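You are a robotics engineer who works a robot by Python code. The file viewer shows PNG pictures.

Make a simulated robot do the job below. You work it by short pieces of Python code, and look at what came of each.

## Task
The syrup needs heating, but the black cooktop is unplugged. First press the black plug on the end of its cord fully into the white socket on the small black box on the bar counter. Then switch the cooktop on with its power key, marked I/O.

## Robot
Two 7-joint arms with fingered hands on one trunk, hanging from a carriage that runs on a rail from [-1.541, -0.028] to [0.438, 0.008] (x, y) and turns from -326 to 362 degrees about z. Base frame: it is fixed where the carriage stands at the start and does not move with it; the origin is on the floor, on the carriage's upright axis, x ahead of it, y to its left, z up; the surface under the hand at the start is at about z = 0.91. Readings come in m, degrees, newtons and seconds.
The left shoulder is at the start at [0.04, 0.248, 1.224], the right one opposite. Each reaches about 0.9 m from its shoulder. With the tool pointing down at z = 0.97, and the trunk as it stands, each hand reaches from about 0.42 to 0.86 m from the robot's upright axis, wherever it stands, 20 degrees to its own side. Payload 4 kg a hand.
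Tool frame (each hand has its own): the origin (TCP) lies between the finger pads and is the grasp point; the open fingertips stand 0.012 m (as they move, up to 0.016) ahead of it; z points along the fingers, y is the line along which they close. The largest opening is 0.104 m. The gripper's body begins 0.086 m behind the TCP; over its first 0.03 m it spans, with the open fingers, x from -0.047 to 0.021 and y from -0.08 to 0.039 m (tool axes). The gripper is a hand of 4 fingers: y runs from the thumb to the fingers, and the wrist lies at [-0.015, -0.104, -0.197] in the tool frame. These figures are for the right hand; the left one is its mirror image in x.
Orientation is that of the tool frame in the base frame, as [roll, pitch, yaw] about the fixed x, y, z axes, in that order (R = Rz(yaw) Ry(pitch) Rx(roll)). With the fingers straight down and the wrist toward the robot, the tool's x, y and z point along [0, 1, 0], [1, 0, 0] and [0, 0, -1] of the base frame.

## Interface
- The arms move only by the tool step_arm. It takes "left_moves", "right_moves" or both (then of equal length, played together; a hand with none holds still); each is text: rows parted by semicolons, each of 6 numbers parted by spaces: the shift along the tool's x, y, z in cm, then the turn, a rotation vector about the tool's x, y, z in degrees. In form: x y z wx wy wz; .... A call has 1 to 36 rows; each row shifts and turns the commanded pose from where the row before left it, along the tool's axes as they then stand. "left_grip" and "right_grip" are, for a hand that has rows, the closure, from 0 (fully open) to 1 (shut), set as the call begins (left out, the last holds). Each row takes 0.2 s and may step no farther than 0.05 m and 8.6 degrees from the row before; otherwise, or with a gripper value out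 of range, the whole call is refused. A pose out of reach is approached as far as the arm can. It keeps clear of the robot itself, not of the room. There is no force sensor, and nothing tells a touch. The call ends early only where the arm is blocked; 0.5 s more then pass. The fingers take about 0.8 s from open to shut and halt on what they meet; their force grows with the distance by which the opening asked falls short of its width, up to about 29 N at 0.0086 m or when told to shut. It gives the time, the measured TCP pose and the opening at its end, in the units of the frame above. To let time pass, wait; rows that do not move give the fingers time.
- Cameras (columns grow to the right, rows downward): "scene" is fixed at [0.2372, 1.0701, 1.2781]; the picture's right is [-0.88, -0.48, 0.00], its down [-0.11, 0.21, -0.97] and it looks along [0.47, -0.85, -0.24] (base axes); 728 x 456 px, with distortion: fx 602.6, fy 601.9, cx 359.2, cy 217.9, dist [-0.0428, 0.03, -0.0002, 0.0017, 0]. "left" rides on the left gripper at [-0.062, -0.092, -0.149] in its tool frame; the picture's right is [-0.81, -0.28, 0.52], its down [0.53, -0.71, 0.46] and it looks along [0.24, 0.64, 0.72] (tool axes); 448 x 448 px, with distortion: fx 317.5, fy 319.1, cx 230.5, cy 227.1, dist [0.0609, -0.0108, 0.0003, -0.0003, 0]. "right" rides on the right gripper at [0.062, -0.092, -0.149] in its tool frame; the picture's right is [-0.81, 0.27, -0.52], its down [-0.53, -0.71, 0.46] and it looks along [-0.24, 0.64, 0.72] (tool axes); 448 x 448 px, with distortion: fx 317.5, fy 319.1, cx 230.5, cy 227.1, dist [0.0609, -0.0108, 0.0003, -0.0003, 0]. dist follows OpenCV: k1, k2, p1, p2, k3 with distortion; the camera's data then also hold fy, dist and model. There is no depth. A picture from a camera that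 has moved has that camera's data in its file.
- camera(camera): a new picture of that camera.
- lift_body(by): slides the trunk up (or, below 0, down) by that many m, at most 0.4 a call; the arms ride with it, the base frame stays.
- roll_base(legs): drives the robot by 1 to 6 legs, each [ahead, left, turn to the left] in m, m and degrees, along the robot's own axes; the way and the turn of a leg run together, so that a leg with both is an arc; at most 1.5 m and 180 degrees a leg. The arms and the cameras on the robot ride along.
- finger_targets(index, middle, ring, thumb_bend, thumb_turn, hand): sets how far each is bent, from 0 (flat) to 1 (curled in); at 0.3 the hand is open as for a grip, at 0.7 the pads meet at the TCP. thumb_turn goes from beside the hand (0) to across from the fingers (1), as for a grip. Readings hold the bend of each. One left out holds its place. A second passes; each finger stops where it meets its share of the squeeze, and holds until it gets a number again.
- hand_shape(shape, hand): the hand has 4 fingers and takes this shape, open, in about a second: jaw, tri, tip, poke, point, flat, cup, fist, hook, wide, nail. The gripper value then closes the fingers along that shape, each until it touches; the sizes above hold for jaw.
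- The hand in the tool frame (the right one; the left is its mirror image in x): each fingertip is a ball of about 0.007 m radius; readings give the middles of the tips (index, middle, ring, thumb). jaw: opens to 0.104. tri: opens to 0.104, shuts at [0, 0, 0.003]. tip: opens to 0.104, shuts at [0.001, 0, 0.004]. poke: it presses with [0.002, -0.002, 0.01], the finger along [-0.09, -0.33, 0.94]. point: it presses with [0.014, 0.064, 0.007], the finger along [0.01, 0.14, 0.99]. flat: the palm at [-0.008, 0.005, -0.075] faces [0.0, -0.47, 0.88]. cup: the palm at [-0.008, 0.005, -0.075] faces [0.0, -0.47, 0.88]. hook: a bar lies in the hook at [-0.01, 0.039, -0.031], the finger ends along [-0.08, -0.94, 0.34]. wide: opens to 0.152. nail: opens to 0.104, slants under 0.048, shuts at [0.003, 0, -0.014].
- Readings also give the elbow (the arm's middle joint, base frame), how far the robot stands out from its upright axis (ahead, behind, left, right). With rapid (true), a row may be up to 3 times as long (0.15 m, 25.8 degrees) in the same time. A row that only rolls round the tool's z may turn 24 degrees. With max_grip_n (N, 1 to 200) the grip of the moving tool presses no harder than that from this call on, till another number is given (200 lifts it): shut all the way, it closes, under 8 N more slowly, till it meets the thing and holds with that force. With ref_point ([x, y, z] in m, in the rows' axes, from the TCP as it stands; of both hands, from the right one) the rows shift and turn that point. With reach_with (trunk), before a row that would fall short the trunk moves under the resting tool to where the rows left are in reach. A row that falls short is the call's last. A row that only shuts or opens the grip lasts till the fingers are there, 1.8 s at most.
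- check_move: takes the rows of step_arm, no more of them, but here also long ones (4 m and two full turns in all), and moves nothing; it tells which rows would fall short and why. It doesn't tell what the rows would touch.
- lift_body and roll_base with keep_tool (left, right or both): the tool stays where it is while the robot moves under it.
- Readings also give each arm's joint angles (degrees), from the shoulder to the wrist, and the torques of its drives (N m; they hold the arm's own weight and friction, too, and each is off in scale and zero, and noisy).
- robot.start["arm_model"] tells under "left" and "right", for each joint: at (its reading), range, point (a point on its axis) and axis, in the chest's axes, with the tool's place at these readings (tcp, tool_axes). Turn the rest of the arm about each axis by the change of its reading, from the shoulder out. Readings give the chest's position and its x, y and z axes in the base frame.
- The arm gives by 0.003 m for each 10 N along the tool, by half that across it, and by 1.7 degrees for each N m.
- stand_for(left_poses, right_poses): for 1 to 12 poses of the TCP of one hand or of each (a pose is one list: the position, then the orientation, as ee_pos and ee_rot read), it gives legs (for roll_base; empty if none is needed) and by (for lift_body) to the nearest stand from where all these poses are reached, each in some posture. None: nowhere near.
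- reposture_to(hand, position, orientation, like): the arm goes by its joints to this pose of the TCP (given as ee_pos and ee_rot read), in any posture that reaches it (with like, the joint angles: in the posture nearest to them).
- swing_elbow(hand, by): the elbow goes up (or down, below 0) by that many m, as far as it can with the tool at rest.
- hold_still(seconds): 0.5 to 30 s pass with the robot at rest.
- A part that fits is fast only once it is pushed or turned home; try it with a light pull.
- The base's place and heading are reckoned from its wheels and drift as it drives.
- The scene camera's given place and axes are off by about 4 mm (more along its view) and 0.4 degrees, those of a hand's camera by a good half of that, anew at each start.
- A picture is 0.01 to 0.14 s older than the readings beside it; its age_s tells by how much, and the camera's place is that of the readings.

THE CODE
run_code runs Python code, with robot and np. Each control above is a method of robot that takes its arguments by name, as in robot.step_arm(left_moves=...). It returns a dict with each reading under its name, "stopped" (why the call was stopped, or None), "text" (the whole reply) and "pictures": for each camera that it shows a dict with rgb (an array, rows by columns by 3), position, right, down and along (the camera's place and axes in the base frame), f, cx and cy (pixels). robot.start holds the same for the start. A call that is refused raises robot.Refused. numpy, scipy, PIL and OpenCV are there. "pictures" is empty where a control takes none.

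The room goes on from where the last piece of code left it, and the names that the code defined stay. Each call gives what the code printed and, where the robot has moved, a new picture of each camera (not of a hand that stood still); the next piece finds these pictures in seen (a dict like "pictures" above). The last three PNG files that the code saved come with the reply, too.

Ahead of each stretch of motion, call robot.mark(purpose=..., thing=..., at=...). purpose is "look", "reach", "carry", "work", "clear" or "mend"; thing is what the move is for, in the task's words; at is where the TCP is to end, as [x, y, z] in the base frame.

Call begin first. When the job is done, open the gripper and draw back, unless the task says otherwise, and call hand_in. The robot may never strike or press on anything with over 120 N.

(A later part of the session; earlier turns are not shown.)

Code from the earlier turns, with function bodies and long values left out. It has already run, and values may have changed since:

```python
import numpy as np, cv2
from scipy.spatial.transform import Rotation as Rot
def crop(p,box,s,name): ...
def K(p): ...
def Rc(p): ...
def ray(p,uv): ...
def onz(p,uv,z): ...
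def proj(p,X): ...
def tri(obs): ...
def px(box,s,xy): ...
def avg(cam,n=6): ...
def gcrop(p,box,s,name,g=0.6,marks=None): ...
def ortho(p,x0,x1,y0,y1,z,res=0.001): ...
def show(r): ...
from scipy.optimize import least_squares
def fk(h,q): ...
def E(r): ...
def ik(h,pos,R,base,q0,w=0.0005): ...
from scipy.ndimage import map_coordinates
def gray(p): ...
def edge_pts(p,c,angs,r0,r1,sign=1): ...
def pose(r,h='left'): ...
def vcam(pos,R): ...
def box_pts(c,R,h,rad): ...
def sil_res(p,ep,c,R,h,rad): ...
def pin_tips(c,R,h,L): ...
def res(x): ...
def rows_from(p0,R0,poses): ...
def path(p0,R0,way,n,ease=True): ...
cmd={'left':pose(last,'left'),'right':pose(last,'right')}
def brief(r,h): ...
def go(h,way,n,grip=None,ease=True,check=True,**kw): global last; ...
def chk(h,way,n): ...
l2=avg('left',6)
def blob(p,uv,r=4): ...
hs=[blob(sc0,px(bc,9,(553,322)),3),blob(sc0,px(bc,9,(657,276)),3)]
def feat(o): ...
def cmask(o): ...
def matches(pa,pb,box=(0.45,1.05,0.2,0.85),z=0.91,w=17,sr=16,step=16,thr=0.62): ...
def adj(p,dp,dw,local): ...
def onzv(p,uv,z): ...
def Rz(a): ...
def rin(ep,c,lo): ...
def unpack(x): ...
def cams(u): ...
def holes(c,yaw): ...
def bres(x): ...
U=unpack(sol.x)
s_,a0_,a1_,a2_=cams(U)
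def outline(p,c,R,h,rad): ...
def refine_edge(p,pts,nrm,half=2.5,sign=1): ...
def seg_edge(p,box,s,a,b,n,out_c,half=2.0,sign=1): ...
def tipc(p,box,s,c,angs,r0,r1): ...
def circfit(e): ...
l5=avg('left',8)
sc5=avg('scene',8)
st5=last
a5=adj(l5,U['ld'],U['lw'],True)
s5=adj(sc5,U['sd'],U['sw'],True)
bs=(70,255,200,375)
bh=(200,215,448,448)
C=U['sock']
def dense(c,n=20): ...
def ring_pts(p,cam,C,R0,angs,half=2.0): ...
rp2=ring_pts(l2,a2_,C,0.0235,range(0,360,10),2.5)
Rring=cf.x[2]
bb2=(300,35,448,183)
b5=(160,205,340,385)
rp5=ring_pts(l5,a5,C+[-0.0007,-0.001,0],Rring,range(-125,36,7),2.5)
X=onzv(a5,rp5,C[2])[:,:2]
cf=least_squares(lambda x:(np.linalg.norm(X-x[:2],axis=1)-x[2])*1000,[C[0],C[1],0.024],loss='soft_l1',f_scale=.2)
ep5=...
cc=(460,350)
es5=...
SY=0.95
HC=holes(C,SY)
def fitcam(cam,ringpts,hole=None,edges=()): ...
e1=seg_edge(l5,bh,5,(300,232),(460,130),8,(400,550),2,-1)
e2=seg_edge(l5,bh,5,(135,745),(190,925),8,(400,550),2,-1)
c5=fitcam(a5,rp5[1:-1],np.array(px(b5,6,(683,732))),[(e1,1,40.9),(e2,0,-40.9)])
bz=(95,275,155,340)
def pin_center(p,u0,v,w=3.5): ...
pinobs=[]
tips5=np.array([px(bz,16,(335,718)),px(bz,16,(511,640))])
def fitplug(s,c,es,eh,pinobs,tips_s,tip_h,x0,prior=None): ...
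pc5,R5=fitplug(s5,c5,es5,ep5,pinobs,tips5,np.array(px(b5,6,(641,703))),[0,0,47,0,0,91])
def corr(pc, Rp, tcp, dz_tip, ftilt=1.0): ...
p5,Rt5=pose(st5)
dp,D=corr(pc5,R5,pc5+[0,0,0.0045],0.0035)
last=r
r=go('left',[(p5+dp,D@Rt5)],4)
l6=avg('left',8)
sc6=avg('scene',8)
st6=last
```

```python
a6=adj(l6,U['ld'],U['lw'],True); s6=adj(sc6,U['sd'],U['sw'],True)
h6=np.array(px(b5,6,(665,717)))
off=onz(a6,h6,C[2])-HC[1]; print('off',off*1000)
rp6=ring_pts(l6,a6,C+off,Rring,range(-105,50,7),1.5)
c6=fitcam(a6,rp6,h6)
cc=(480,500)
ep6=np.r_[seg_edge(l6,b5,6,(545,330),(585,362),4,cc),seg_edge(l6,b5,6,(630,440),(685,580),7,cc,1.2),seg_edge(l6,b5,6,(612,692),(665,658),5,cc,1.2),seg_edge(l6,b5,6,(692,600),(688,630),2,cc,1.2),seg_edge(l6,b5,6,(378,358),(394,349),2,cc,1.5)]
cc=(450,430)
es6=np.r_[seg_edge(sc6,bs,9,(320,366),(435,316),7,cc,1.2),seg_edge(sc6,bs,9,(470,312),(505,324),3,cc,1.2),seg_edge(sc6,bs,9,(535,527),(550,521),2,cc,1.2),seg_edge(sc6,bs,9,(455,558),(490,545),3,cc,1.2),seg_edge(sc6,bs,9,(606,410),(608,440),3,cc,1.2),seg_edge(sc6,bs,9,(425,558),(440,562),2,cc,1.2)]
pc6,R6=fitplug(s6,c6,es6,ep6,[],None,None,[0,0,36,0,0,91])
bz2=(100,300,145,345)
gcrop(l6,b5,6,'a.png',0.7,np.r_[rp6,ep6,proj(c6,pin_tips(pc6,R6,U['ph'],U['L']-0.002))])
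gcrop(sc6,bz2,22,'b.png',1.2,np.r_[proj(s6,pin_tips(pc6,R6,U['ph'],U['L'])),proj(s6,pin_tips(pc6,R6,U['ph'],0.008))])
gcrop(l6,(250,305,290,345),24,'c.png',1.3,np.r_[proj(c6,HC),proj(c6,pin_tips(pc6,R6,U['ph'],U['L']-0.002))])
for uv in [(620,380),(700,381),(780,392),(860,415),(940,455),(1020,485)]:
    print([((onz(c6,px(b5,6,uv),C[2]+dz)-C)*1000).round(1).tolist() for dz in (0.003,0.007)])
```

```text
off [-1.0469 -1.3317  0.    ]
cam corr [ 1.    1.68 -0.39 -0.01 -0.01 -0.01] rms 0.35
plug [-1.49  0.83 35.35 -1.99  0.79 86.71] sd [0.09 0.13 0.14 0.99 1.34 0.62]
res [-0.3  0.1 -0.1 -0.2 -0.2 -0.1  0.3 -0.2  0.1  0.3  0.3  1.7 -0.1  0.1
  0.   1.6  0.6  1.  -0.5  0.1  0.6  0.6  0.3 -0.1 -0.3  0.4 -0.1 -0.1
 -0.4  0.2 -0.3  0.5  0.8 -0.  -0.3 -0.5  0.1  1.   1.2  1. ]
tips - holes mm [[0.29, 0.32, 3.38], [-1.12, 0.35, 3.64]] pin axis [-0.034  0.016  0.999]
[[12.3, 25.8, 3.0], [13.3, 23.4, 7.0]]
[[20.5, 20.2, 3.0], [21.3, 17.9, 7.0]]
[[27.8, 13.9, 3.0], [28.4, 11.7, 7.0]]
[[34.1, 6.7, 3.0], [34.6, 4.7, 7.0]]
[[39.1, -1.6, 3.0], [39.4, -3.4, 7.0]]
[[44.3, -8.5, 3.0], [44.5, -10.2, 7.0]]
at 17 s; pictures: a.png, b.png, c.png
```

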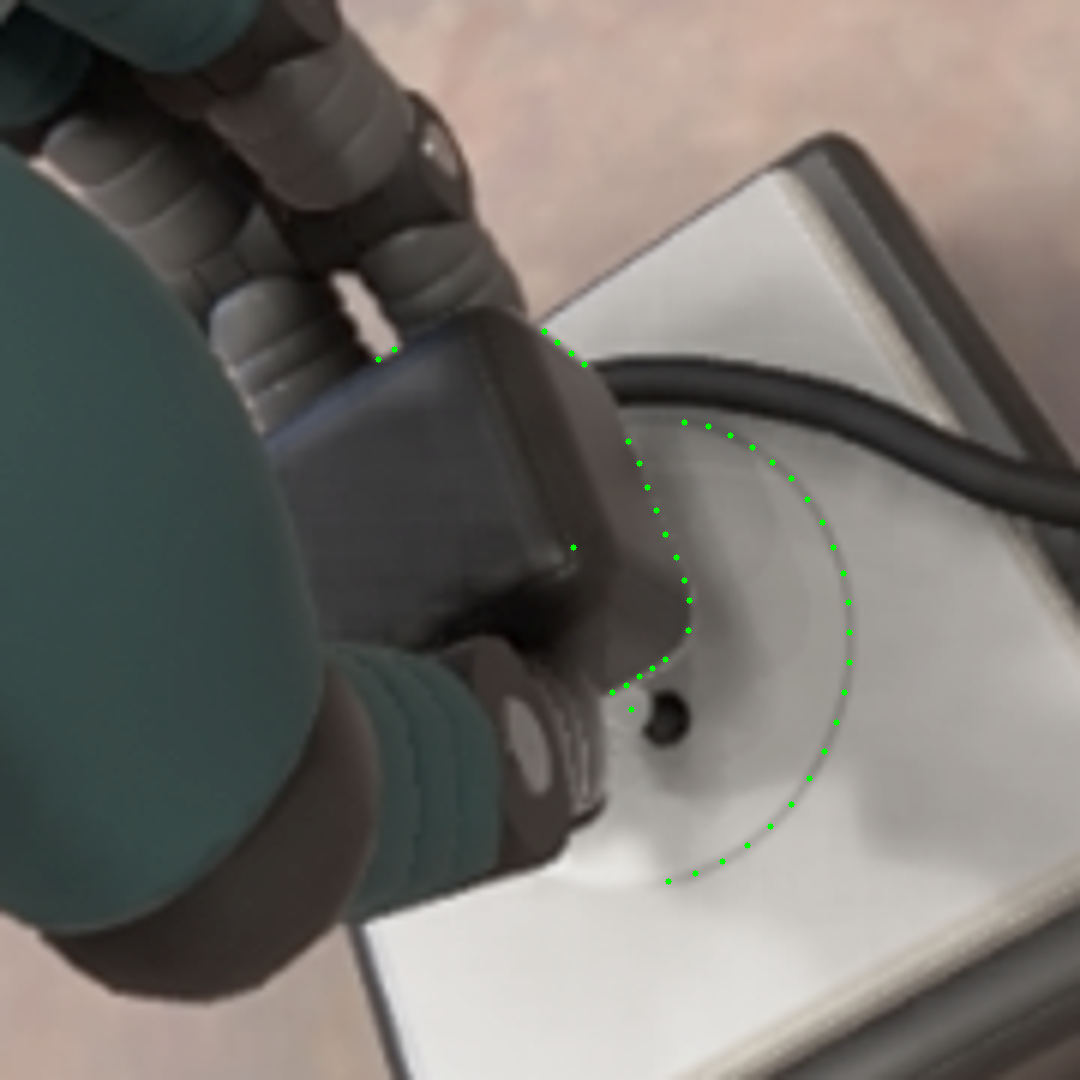

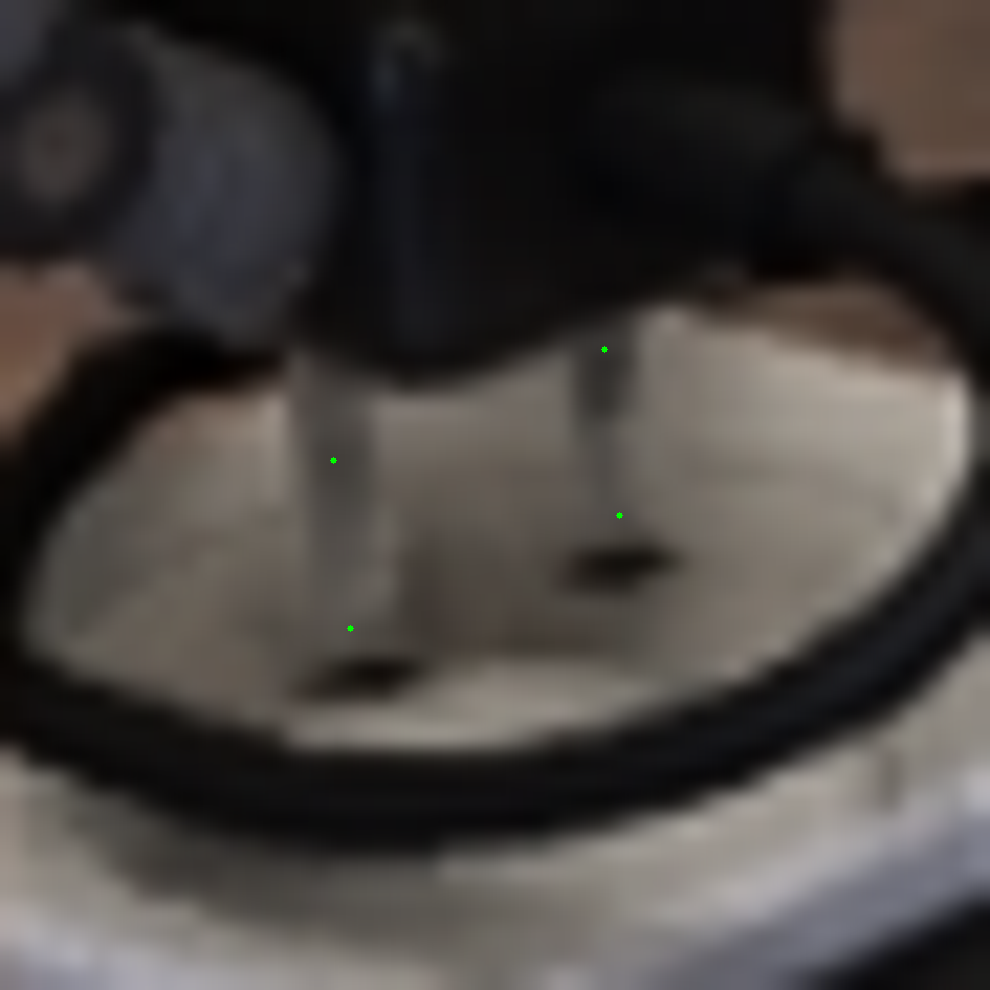

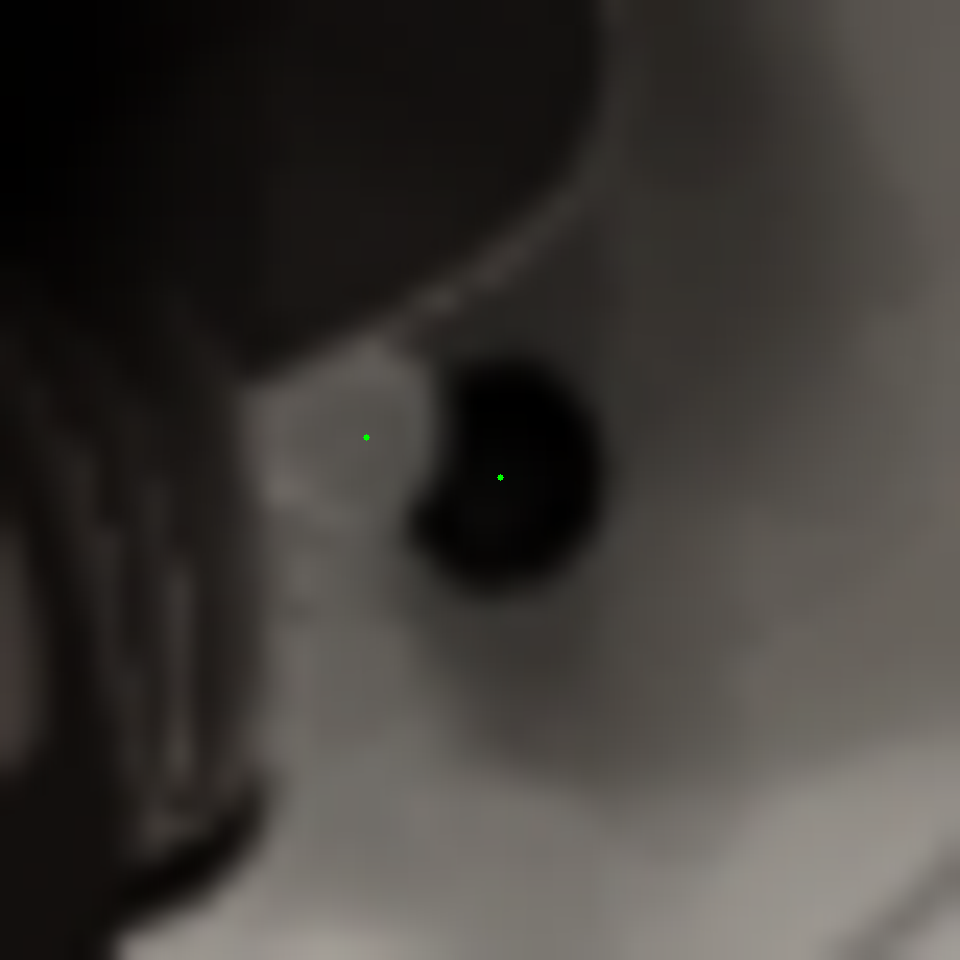

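```python
pc6,R6=fitplug(s6,c6,es6,ep6,[(0,px(bz2,22,(335,460))[0],px(bz2,22,(335,460))[1]),(1,px(bz2,22,(607,380))[0],px(bz2,22,(607,380))[1])],None,np.array(px((250,305,290,345),24,(352,427))),[0,0,36,0,0,88])
p6,Rt6=pose(st6); cmd['left']=(p6,Rt6)
dp,D=corr(pc6,R6,pc6+[0,0,0.0045],0.002,0.7); print(dp*1000,np.degrees(Rot.from_matrix(D).as_rotvec()))
robot.mark(purpose="work",thing="black plug into the white socket",at=(p6+dp-[0,0,0.008]).tolist())
ps=[(p6+dp*0.6,Rot.from_rotvec(Rot.from_matrix(D).as_rotvec()*0.6).as_matrix()@Rt6)]+[(p6+dp-[0,0,z],D@Rt6) for z in (0,0.001,0.003,0.0055,0.008)]
r=robot.step_arm(left_moves=rows_from(p6,Rt6,ps)); last=r; cmd['left']=ps[-1]; brief(r,'left'); print(cmd['left'][0])
l7=avg('left',8); sc7=avg('scene',8); st7=last
gcrop(l7,b5,6,'a.png',0.7)
gcrop(sc7,(85,280,165,360),13,'b.png',0.8)
```

```text
plug [-1.49  0.85 35.36 -1.69  0.57 86.71] sd [0.08 0.12 0.13 0.68 0.66 0.56]
res [-0.3  0.1 -0.1 -0.2 -0.2 -0.   0.5 -0.1  0.3  0.3  0.3  1.7  0.1  0.3
  0.2  1.6  0.6  1.1 -0.4  0.3  0.5  0.5  0.3 -0.1 -0.2  0.5  0.  -0.1
 -0.4  0.3 -0.3  0.5  0.8 -0.  -0.3 -0.5  0.1  1.   1.2  1.  -0.3 -0.1
  0.5  0.5]
tips - holes mm [[0.13, 0.46, 3.41], [-1.27, 0.49, 3.6]] pin axis [-0.029  0.012  1.   ]
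[ 1.2998 -0.7884 -1.4957] [0.4258 1.1768 4.2356]
t 18.2 stopped None [0.859, 0.585, 0.9893] [-179.2, -0.7, -177.7] open 0.0254 bend [0.6, 0.6, 1.0, 0.58, 1.0]
  tips [[-0.0084, 0.0209, 0.0039], [0.0088, 0.0212, 0.0029], [0.0256, -0.0043, -0.0647], [0.0003, -0.0219, 0.0013]]
  q [81.1, 45.3, -78.6, 47.4, 45.9, -92.4, 92.8] tau [17.88, 2.15, 5.84, 1.43, -0.37, -0.29, 0.07] elbow [0.4989, 0.4598, 1.1963] chest [0.2123, 0.0037, 1.2274]
[0.858  0.5848 0.9892]
at 18 s; pictures: scene, left, a.png, b.png
```

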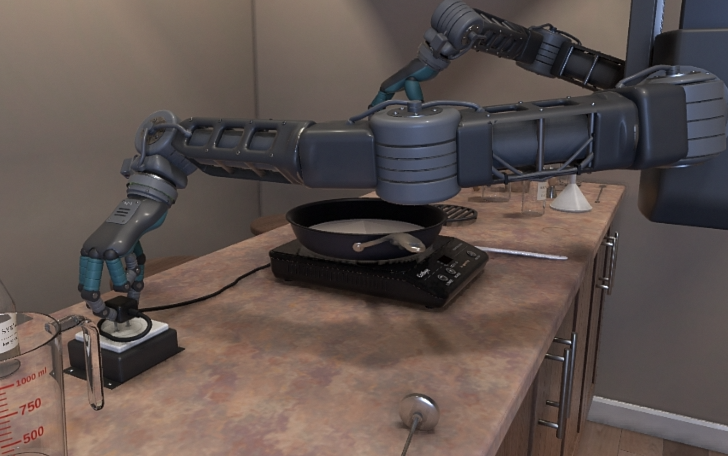

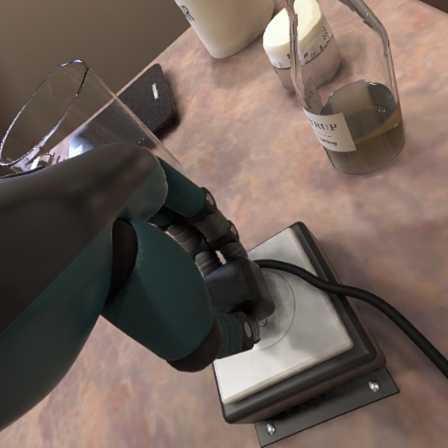

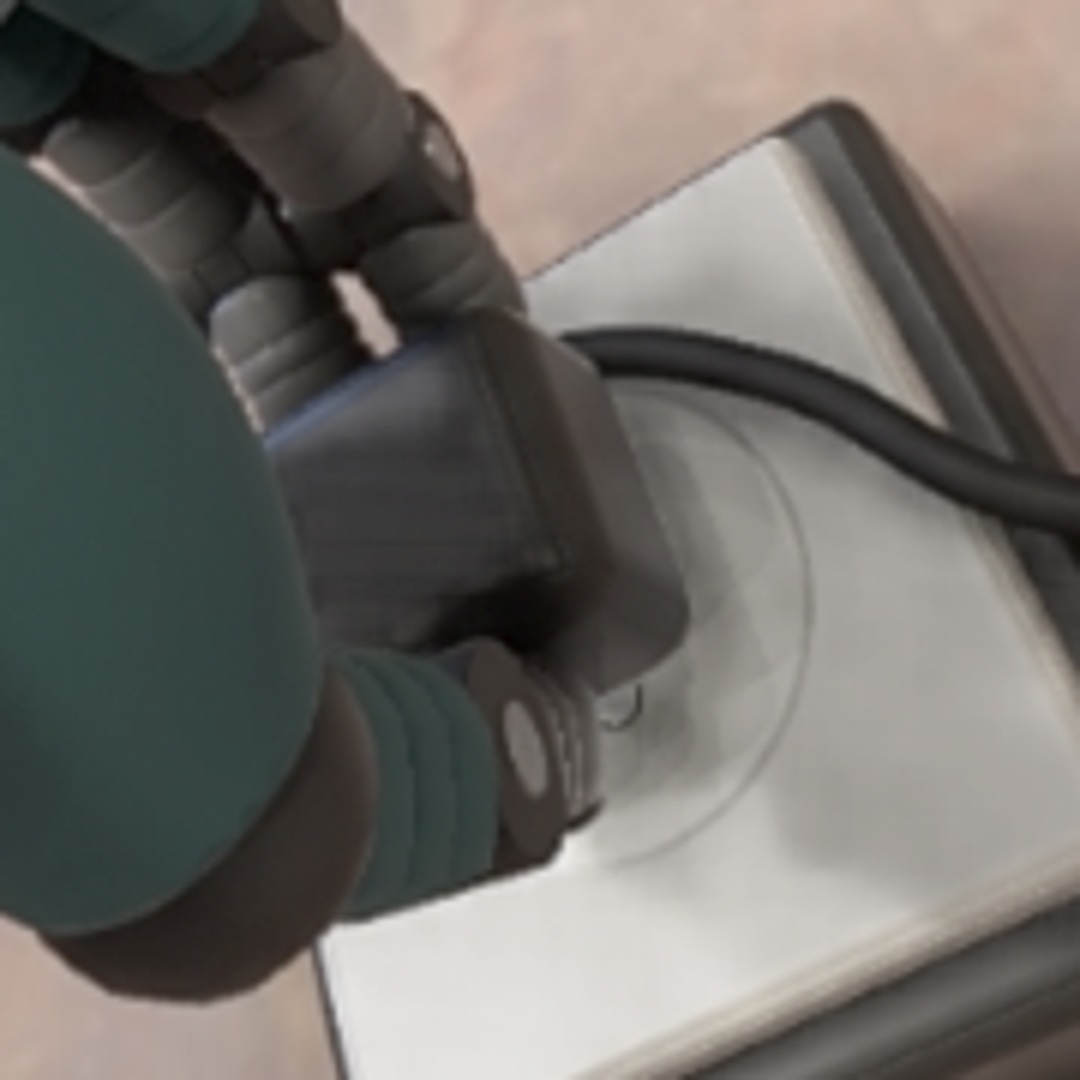

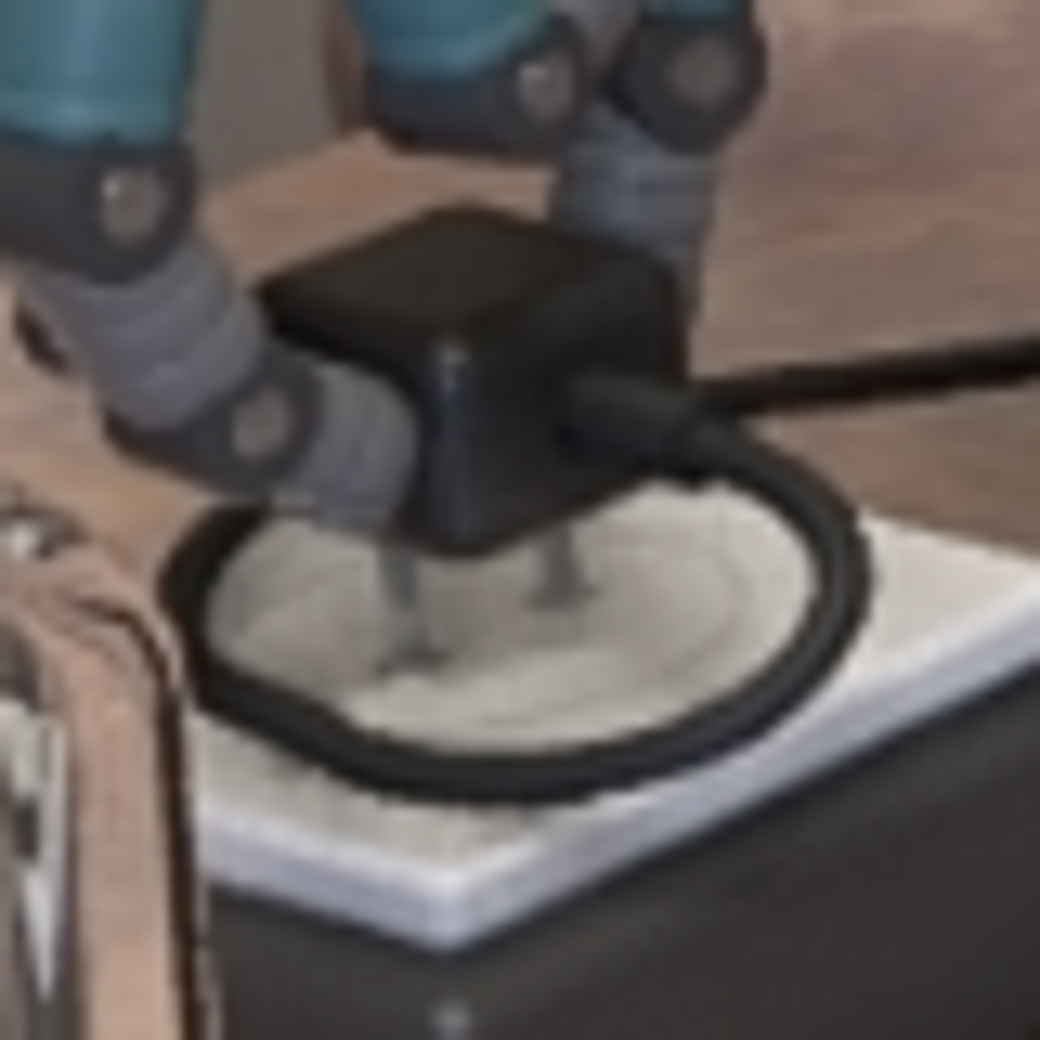

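```python
def top_edge(p,u,v0,v1):
    g=gray(p); vs=np.arange(v0,v1,0.05); val=map_coordinates(g,[vs,np.full(len(vs),u)],order=3); gr=-np.convolve(np.gradient(val),np.ones(13)/13,'same'); return vs[np.argmax(gr[8:-8])+8]
def model_top(cam,pc,R,u):
    o=outline(cam,pc,R,U['ph']-0.0002,U['rad']); o=o[o[:,1]<o[:,1].mean()]; o=o[np.argsort(o[:,0])]; return np.interp(u,o[:,0],o[:,1])
def gap(p,v0,v1,us=(112,114,116)):
    v=np.array([top_edge(p,u,v0,v1) for u in us])
    f=least_squares(lambda z:np.array([model_top(s6,C+[0,0,z[0]*1e-3+U['ph'][2]],Rz(90+SY),u) for u in us])-v,[10.]); return v.round(2),f.x[0].round(2)
print(gap(sc6,286,297),gap(sc7,293,304))
p7,Rt7=cmd['left']
robot.mark(purpose="work",thing="black plug into the white socket",at=(p7-[0,0,0.019]).tolist())
r=go('left',[(p7-[0,0,0.019],Rt7)],7)
l8=avg('left',6); sc8=avg('scene',8); st8=last
print(gap(sc8,298,314))
gcrop(l8,b5,6,'a.png',0.7)
gcrop(sc8,(85,280,165,360),13,'b.png',0.8)
```

```text
(array([291.95, 291.35, 290.5 ]), np.float64(21.69)) (array([297.9 , 297.25, 296.4 ]), np.float64(13.76))
t 19.9 stopped None [0.8606, 0.5862, 0.9802] [-179.3, -0.5, -177.8] open 0.0262 bend [0.6, 0.61, 1.0, 0.58, 1.0]
  tips [[-0.0077, 0.0191, 0.0033], [0.0096, 0.0195, 0.0026], [0.0256, -0.0043, -0.0647], [0.0003, -0.0219, 0.0013]]
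  q [79.9, 45.1, -78.2, 47.1, 45.6, -91.2, 93.3] tau [8.85, 1.07, 2.97, -0.16, 0.69, 0.47, 0.09] elbow [0.5026, 0.4605, 1.1918] chest [0.2124, 0.0043, 1.2268]
  err mm [2.6002 1.3884 9.9957] deg [-0.0252 -0.0767 -0.0354]
(array([304.4 , 303.55, 302.6 ]), np.float64(5.25))
at 20 s; pictures: scene, left, a.png, b.png
```

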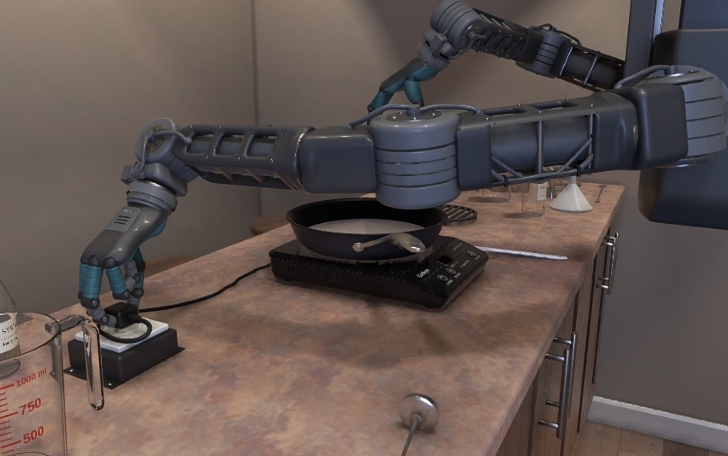

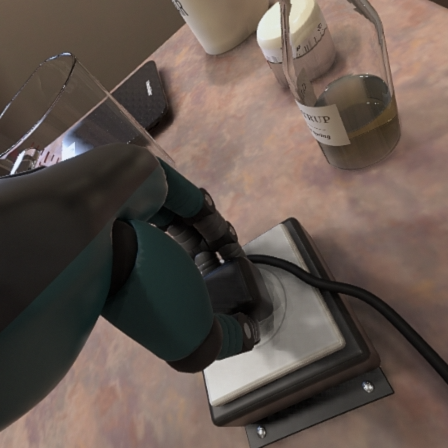

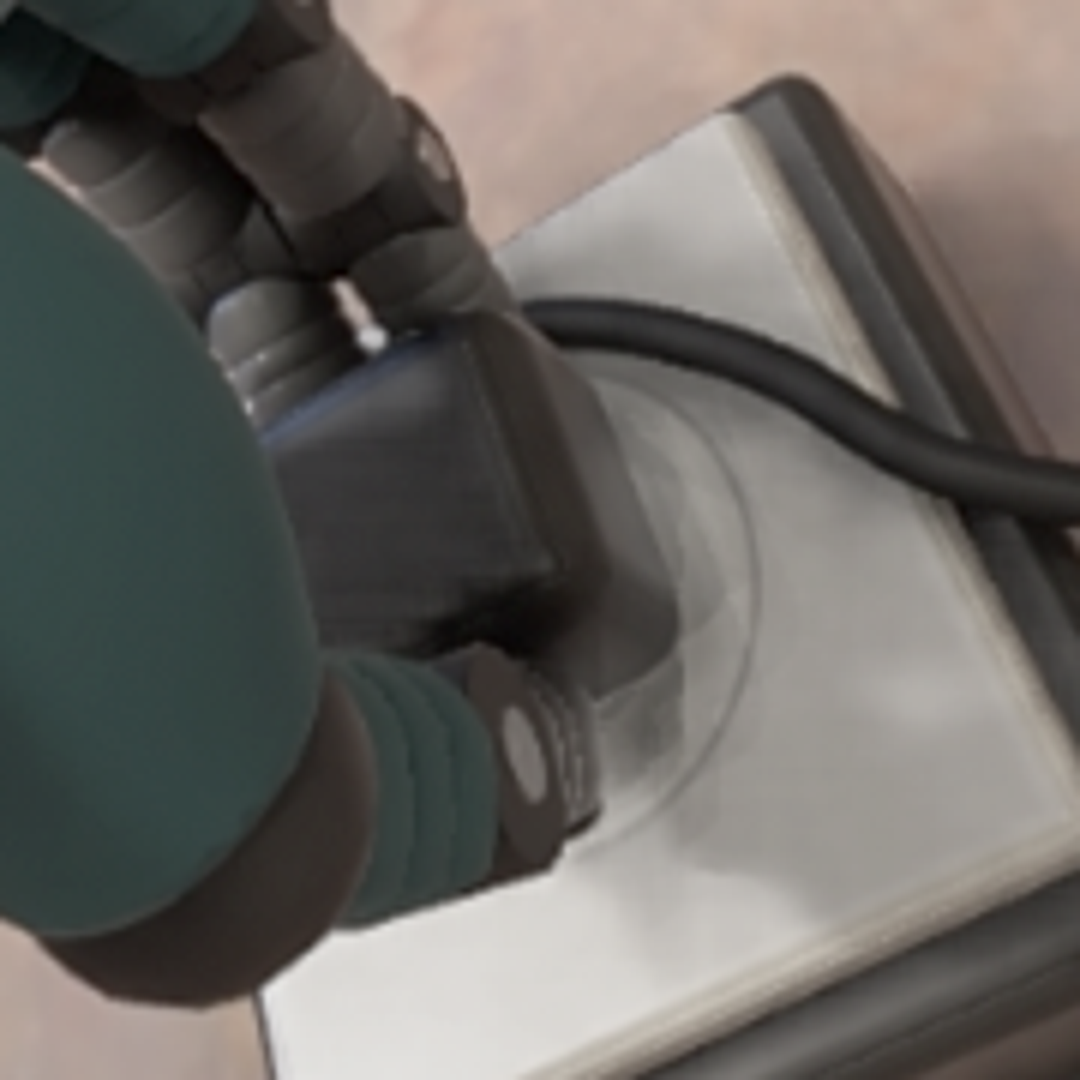

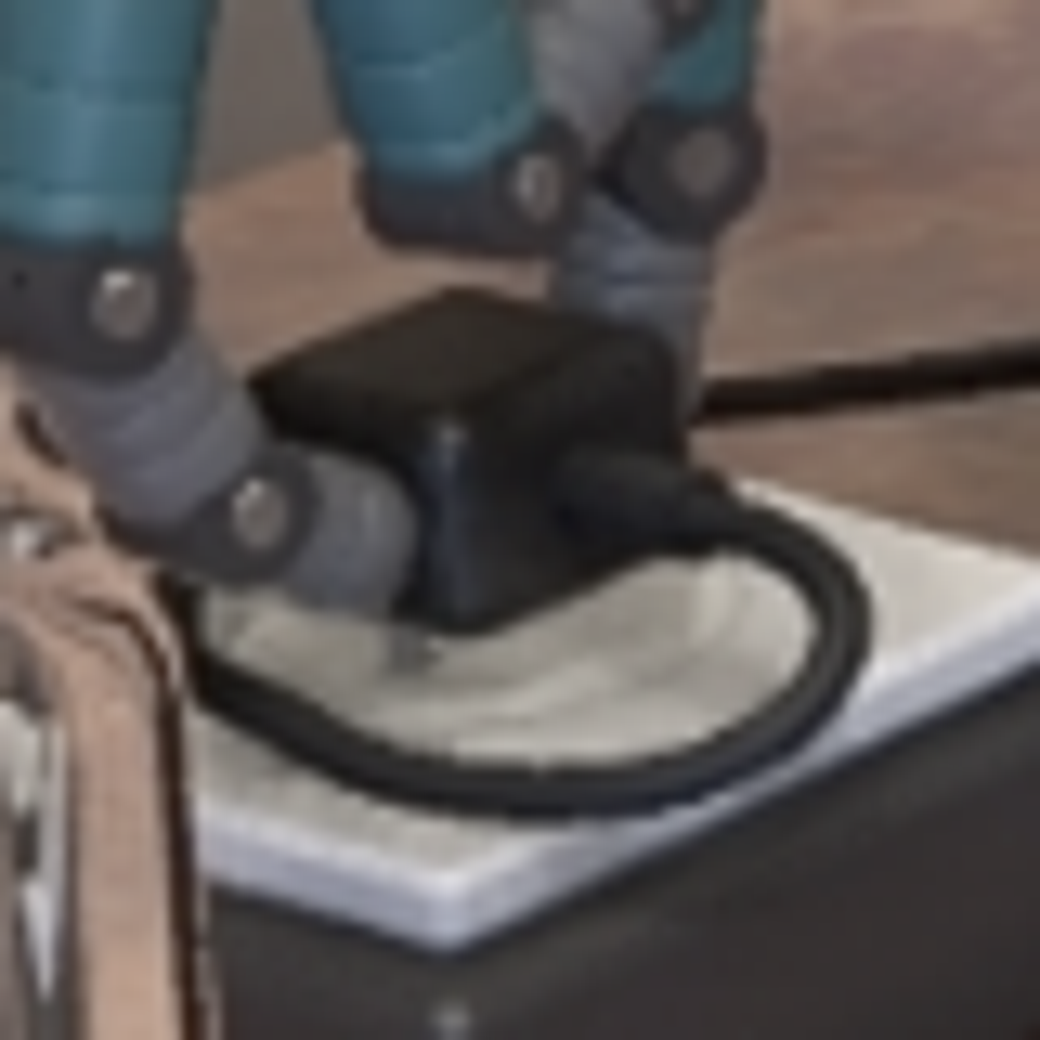

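```python
p8,Rt8=cmd['left']
robot.mark(purpose="work",thing="black plug into the white socket",at=[0.859,0.585,0.975])
r=go('left',[(p8+[-0.0018,-0.001,-0.011],Rt8)],5)
l9=avg('left',6); sc9=avg('scene',8); st9=last
print(gap(sc9,300,316))
gcrop(l9,b5,6,'a.png',0.7)
gcrop(sc9,(85,280,165,360),13,'b.png',0.8)
```

```text
t 21.0 stopped None [0.8601, 0.5871, 0.9737] [-179.2, -0.3, -177.9] open 0.0267 bend [0.61, 0.61, 1.0, 0.58, 1.0]
  tips [[-0.0077, 0.0191, 0.0033], [0.0096, 0.0195, 0.0026], [0.0256, -0.0043, -0.0647], [0.0003, -0.0219, 0.0013]]
  q [79.1, 45.4, -77.9, 47.7, 45.4, -90.8, 94.1] tau [3.27, 0.27, 1.13, -0.59, 1.52, 0.6, -0.02] elbow [0.4983, 0.4604, 1.1884] chest [0.2129, 0.0048, 1.2268]
  err mm [ 3.9002  3.2884 14.4957] deg [-0.1176 -0.2803 -0.1347]
(array([308.45, 307.45, 306.5 ]), np.float64(-0.09))
at 21 s; pictures: scene, left, a.png, b.png
```

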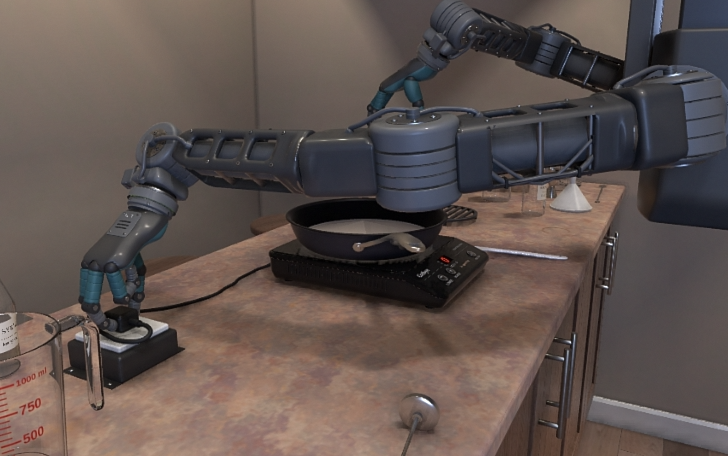

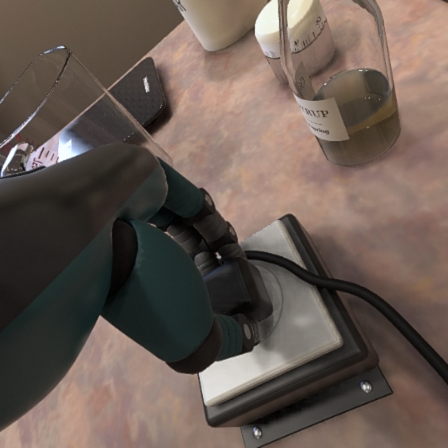

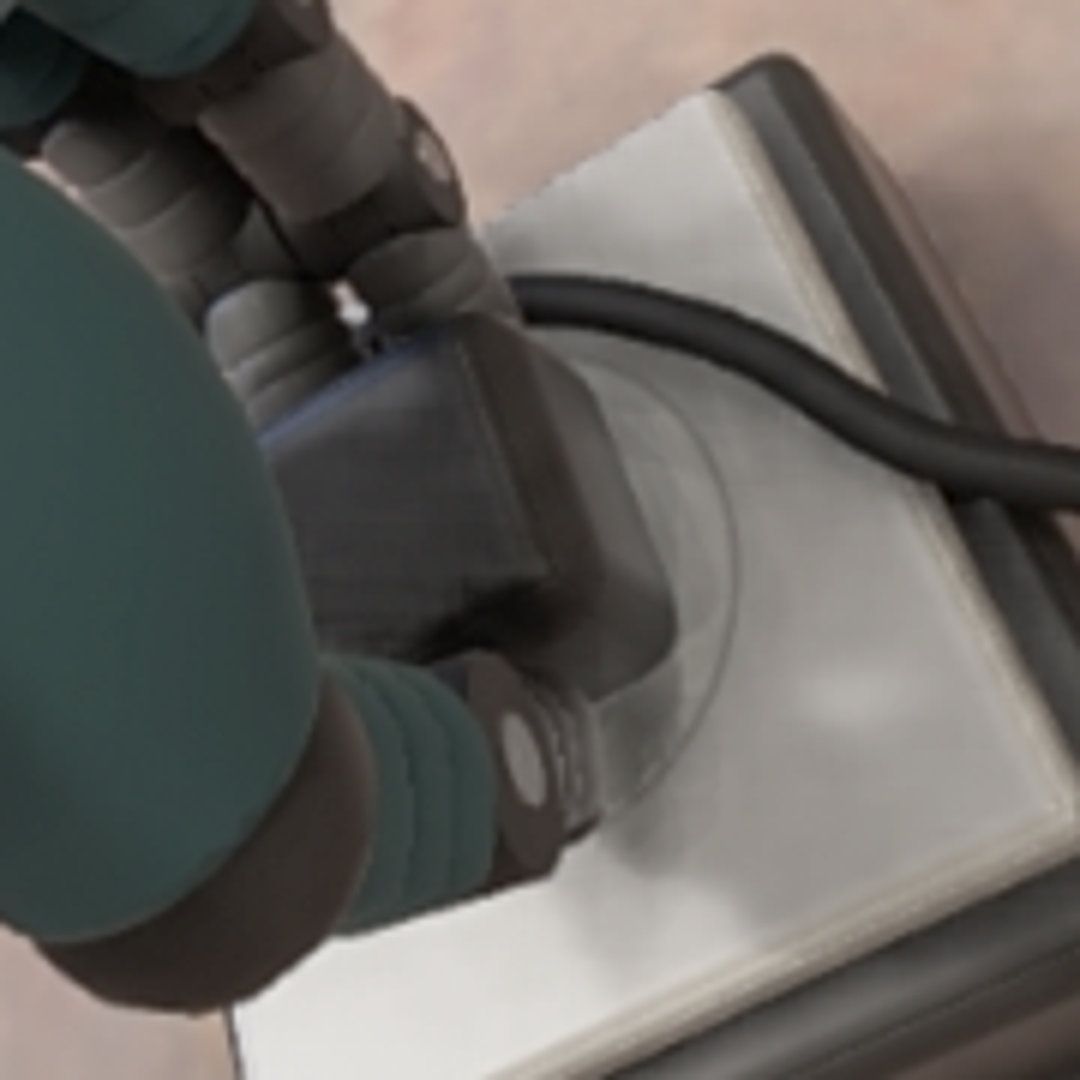

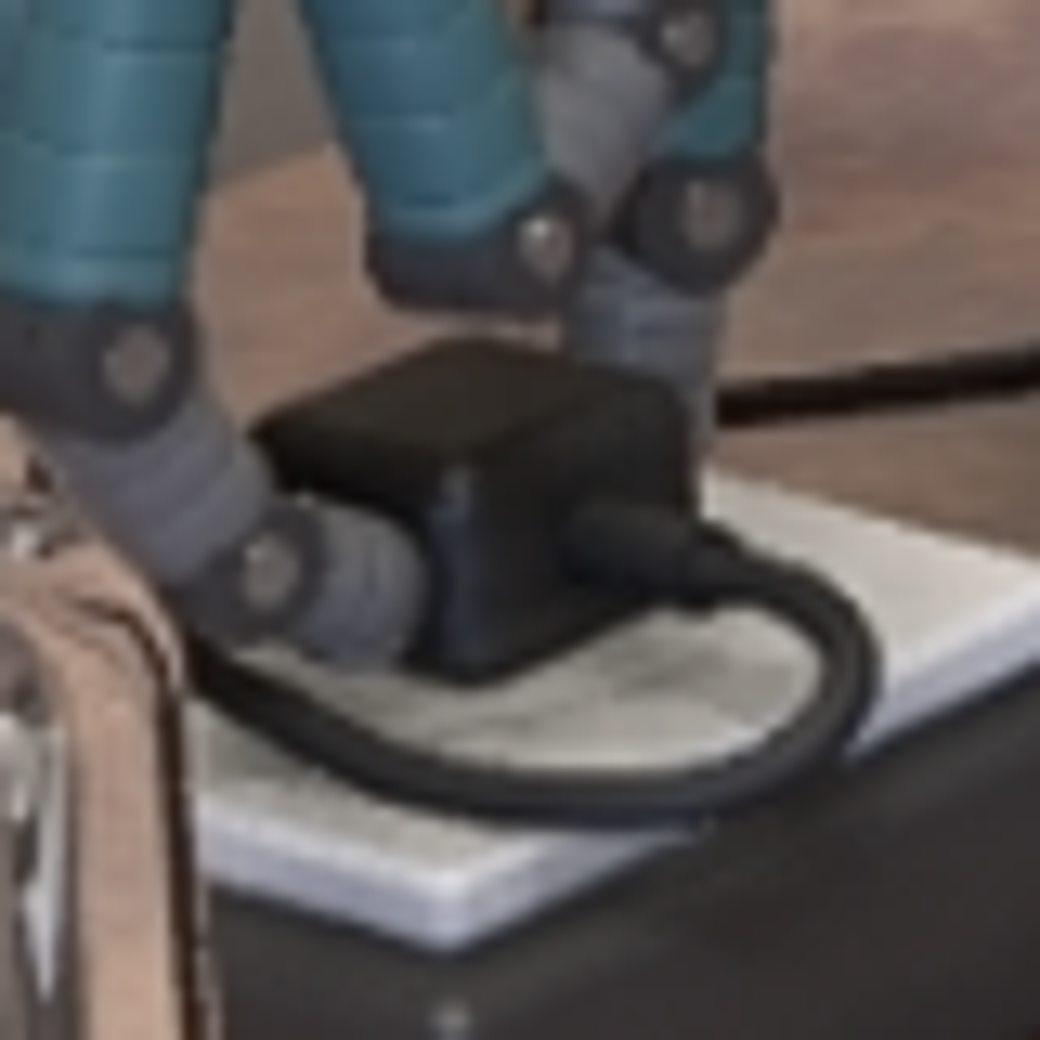

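```python
p9,Rt9=cmd['left']
robot.mark(purpose="work",thing="black plug into the white socket",at=[0.86,0.587,0.973])
r=go('left',[(p9+[-0.0005,-0.0005,-0.006],Rt9)],3)
l10=avg('left',6); sc10=avg('scene',8); st10=last
print(gap(sc9,300,316),gap(sc10,300,316))
gcrop(l10,b5,6,'a.png',0.7)
gcrop(sc10,(85,280,165,360),13,'b.png',0.8)
gcrop(sc10,(400,230,500,300),10,'c.png',0.7)
```

```text
t 21.9 stopped None [0.8604, 0.5873, 0.9717] [-179.4, 0.0, -177.6] open 0.0281 bend [0.62, 0.62, 1.0, 0.58, 1.0]
  tips [[-0.0079, 0.0195, 0.0031], [0.0095, 0.0189, 0.0016], [0.0256, -0.0043, -0.0647], [0.0018, -0.0234, 0.0018]]
  q [78.8, 45.4, -77.8, 47.8, 45.2, -90.7, 94.4] tau [-0.8, -1.08, -0.24, -0.42, 2.47, 0.91, -0.04] elbow [0.4954, 0.4636, 1.1863] chest [0.2128, 0.0055, 1.2277]
  err mm [ 4.7002  3.9884 18.4957] deg [ 0.0951 -0.5723  0.1639]
(array([308.45, 307.45, 306.5 ]), np.float64(-0.09)) (array([308.45, 307.5 , 306.6 ]), np.float64(-0.15))
at 22 s; pictures: scene, a.png, b.png, c.png
```

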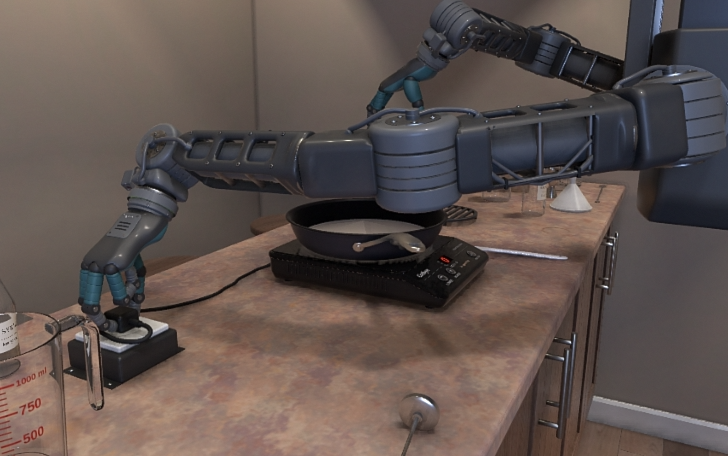

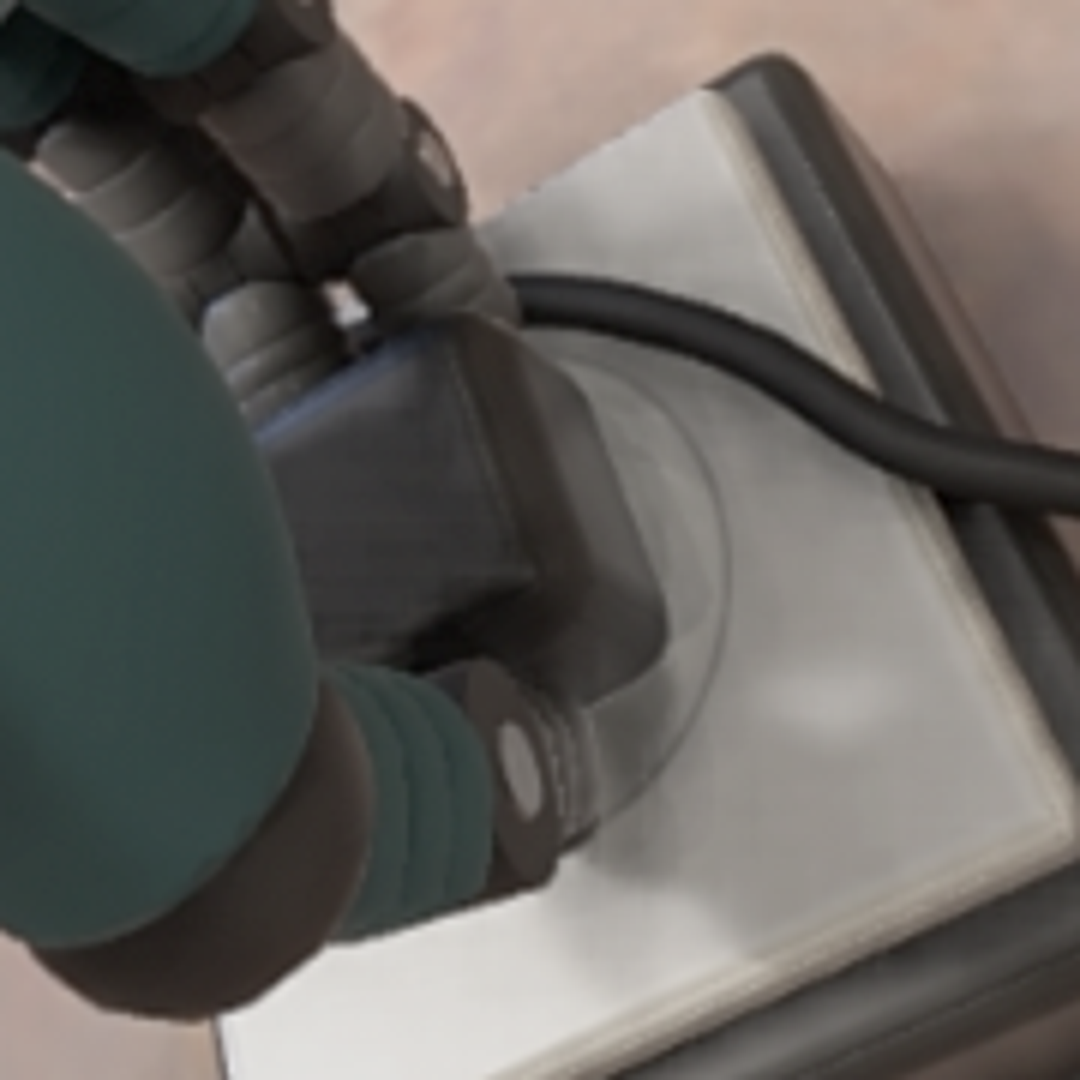

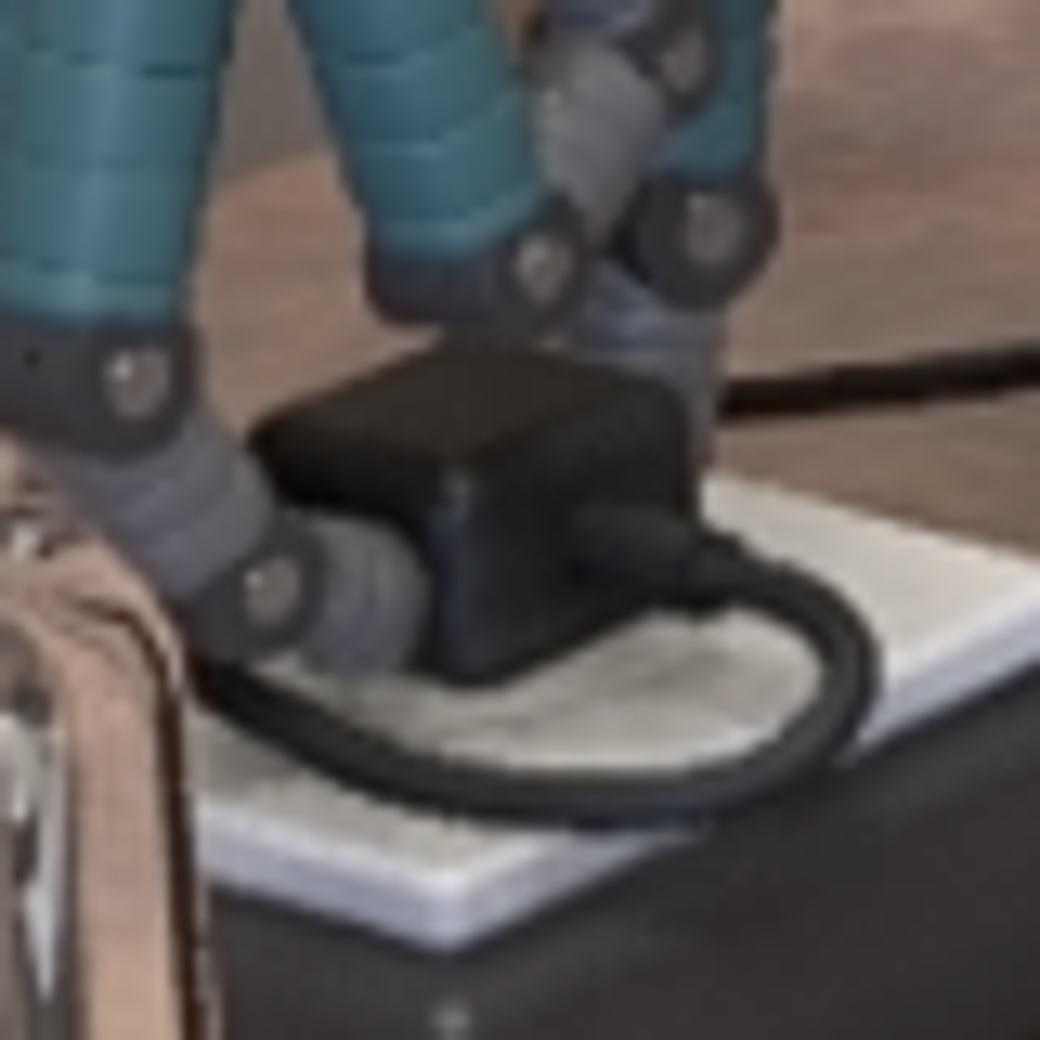

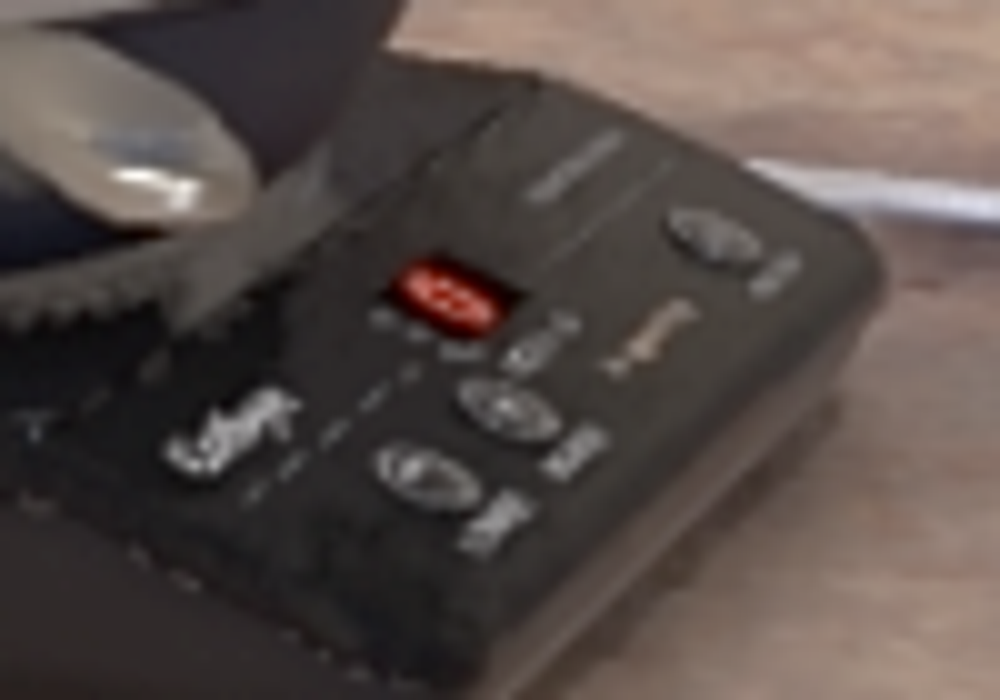

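```python
p10,Rt10=cmd['left']
robot.mark(purpose="clear",thing="black plug",at=[0.85,0.58,1.14])
r=go('left',[(p10+[0.0035,0.003,0.016],Rt10)],2,ease=False)
p,R=cmd['left']
ps=[(p,R),(p+[0,0,0.002],R),(p+[0,0,0.006],R)]+path(p+[0,0,0.006],R,[(p+[0,0,0.06],R),([0.84,0.58,1.14],E([180,0,165]))],9)
r=robot.step_arm(left_moves=rows_from(p,R,ps),left_grip=0.4); last=r; cmd['left']=ps[-1]; brief(r,'left')
l11=avg('left',4); sc11=avg('scene',8); st11=last
print(gap(sc11,300,316))
gcrop(l11,(230,260,410,440),6,'a.png',0.7)
gcrop(sc11,(85,280,165,360),13,'b.png',0.8)
```

```text
t 22.6 stopped None [0.8603, 0.587, 0.9732] [-179.3, -0.6, -177.6] open 0.0267 bend [0.61, 0.62, 1.0, 0.58, 1.0]
  tips [[-0.0087, 0.0189, 0.0027], [0.01, 0.0197, 0.002], [0.0256, -0.0043, -0.0647], [0.0018, -0.0234, 0.0018]]
  q [79.3, 44.6, -77.7, 46.1, 45.1, -90.8, 93.1] tau [15.08, 0.92, 4.69, 0.73, 0.15, 0.19, -0.03] elbow [0.4985, 0.4558, 1.1848] chest [0.212, 0.004, 1.227]
  err mm [1.1002 0.6884 3.9957] deg [-0.0291  0.0232  0.1646]
t 26.1 stopped None [0.8402, 0.5797, 1.1384] [-179.7, -0.2, 165.0] open 0.0623 bend [0.46, 0.46, 0.95, 0.47, 0.99]
  tips [[-0.0079, 0.0373, 0.0033], [0.0089, 0.0384, 0.0043], [0.0249, -0.0073, -0.0559], [-0.0003, -0.0397, 0.0032]]
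  q [94.7, 55.1, -77.8, 63.6, 48.3, -98.5, 75.0] tau [17.81, -1.33, 7.42, 1.0, -0.75, 0.29, 0.01] elbow [0.4578, 0.5009, 1.2421] chest [0.2111, 0.0024, 1.2222]
(array([308.45, 307.5 , 306.55]), np.float64(-0.13))
at 26 s; pictures: scene, left, a.png, b.png
```

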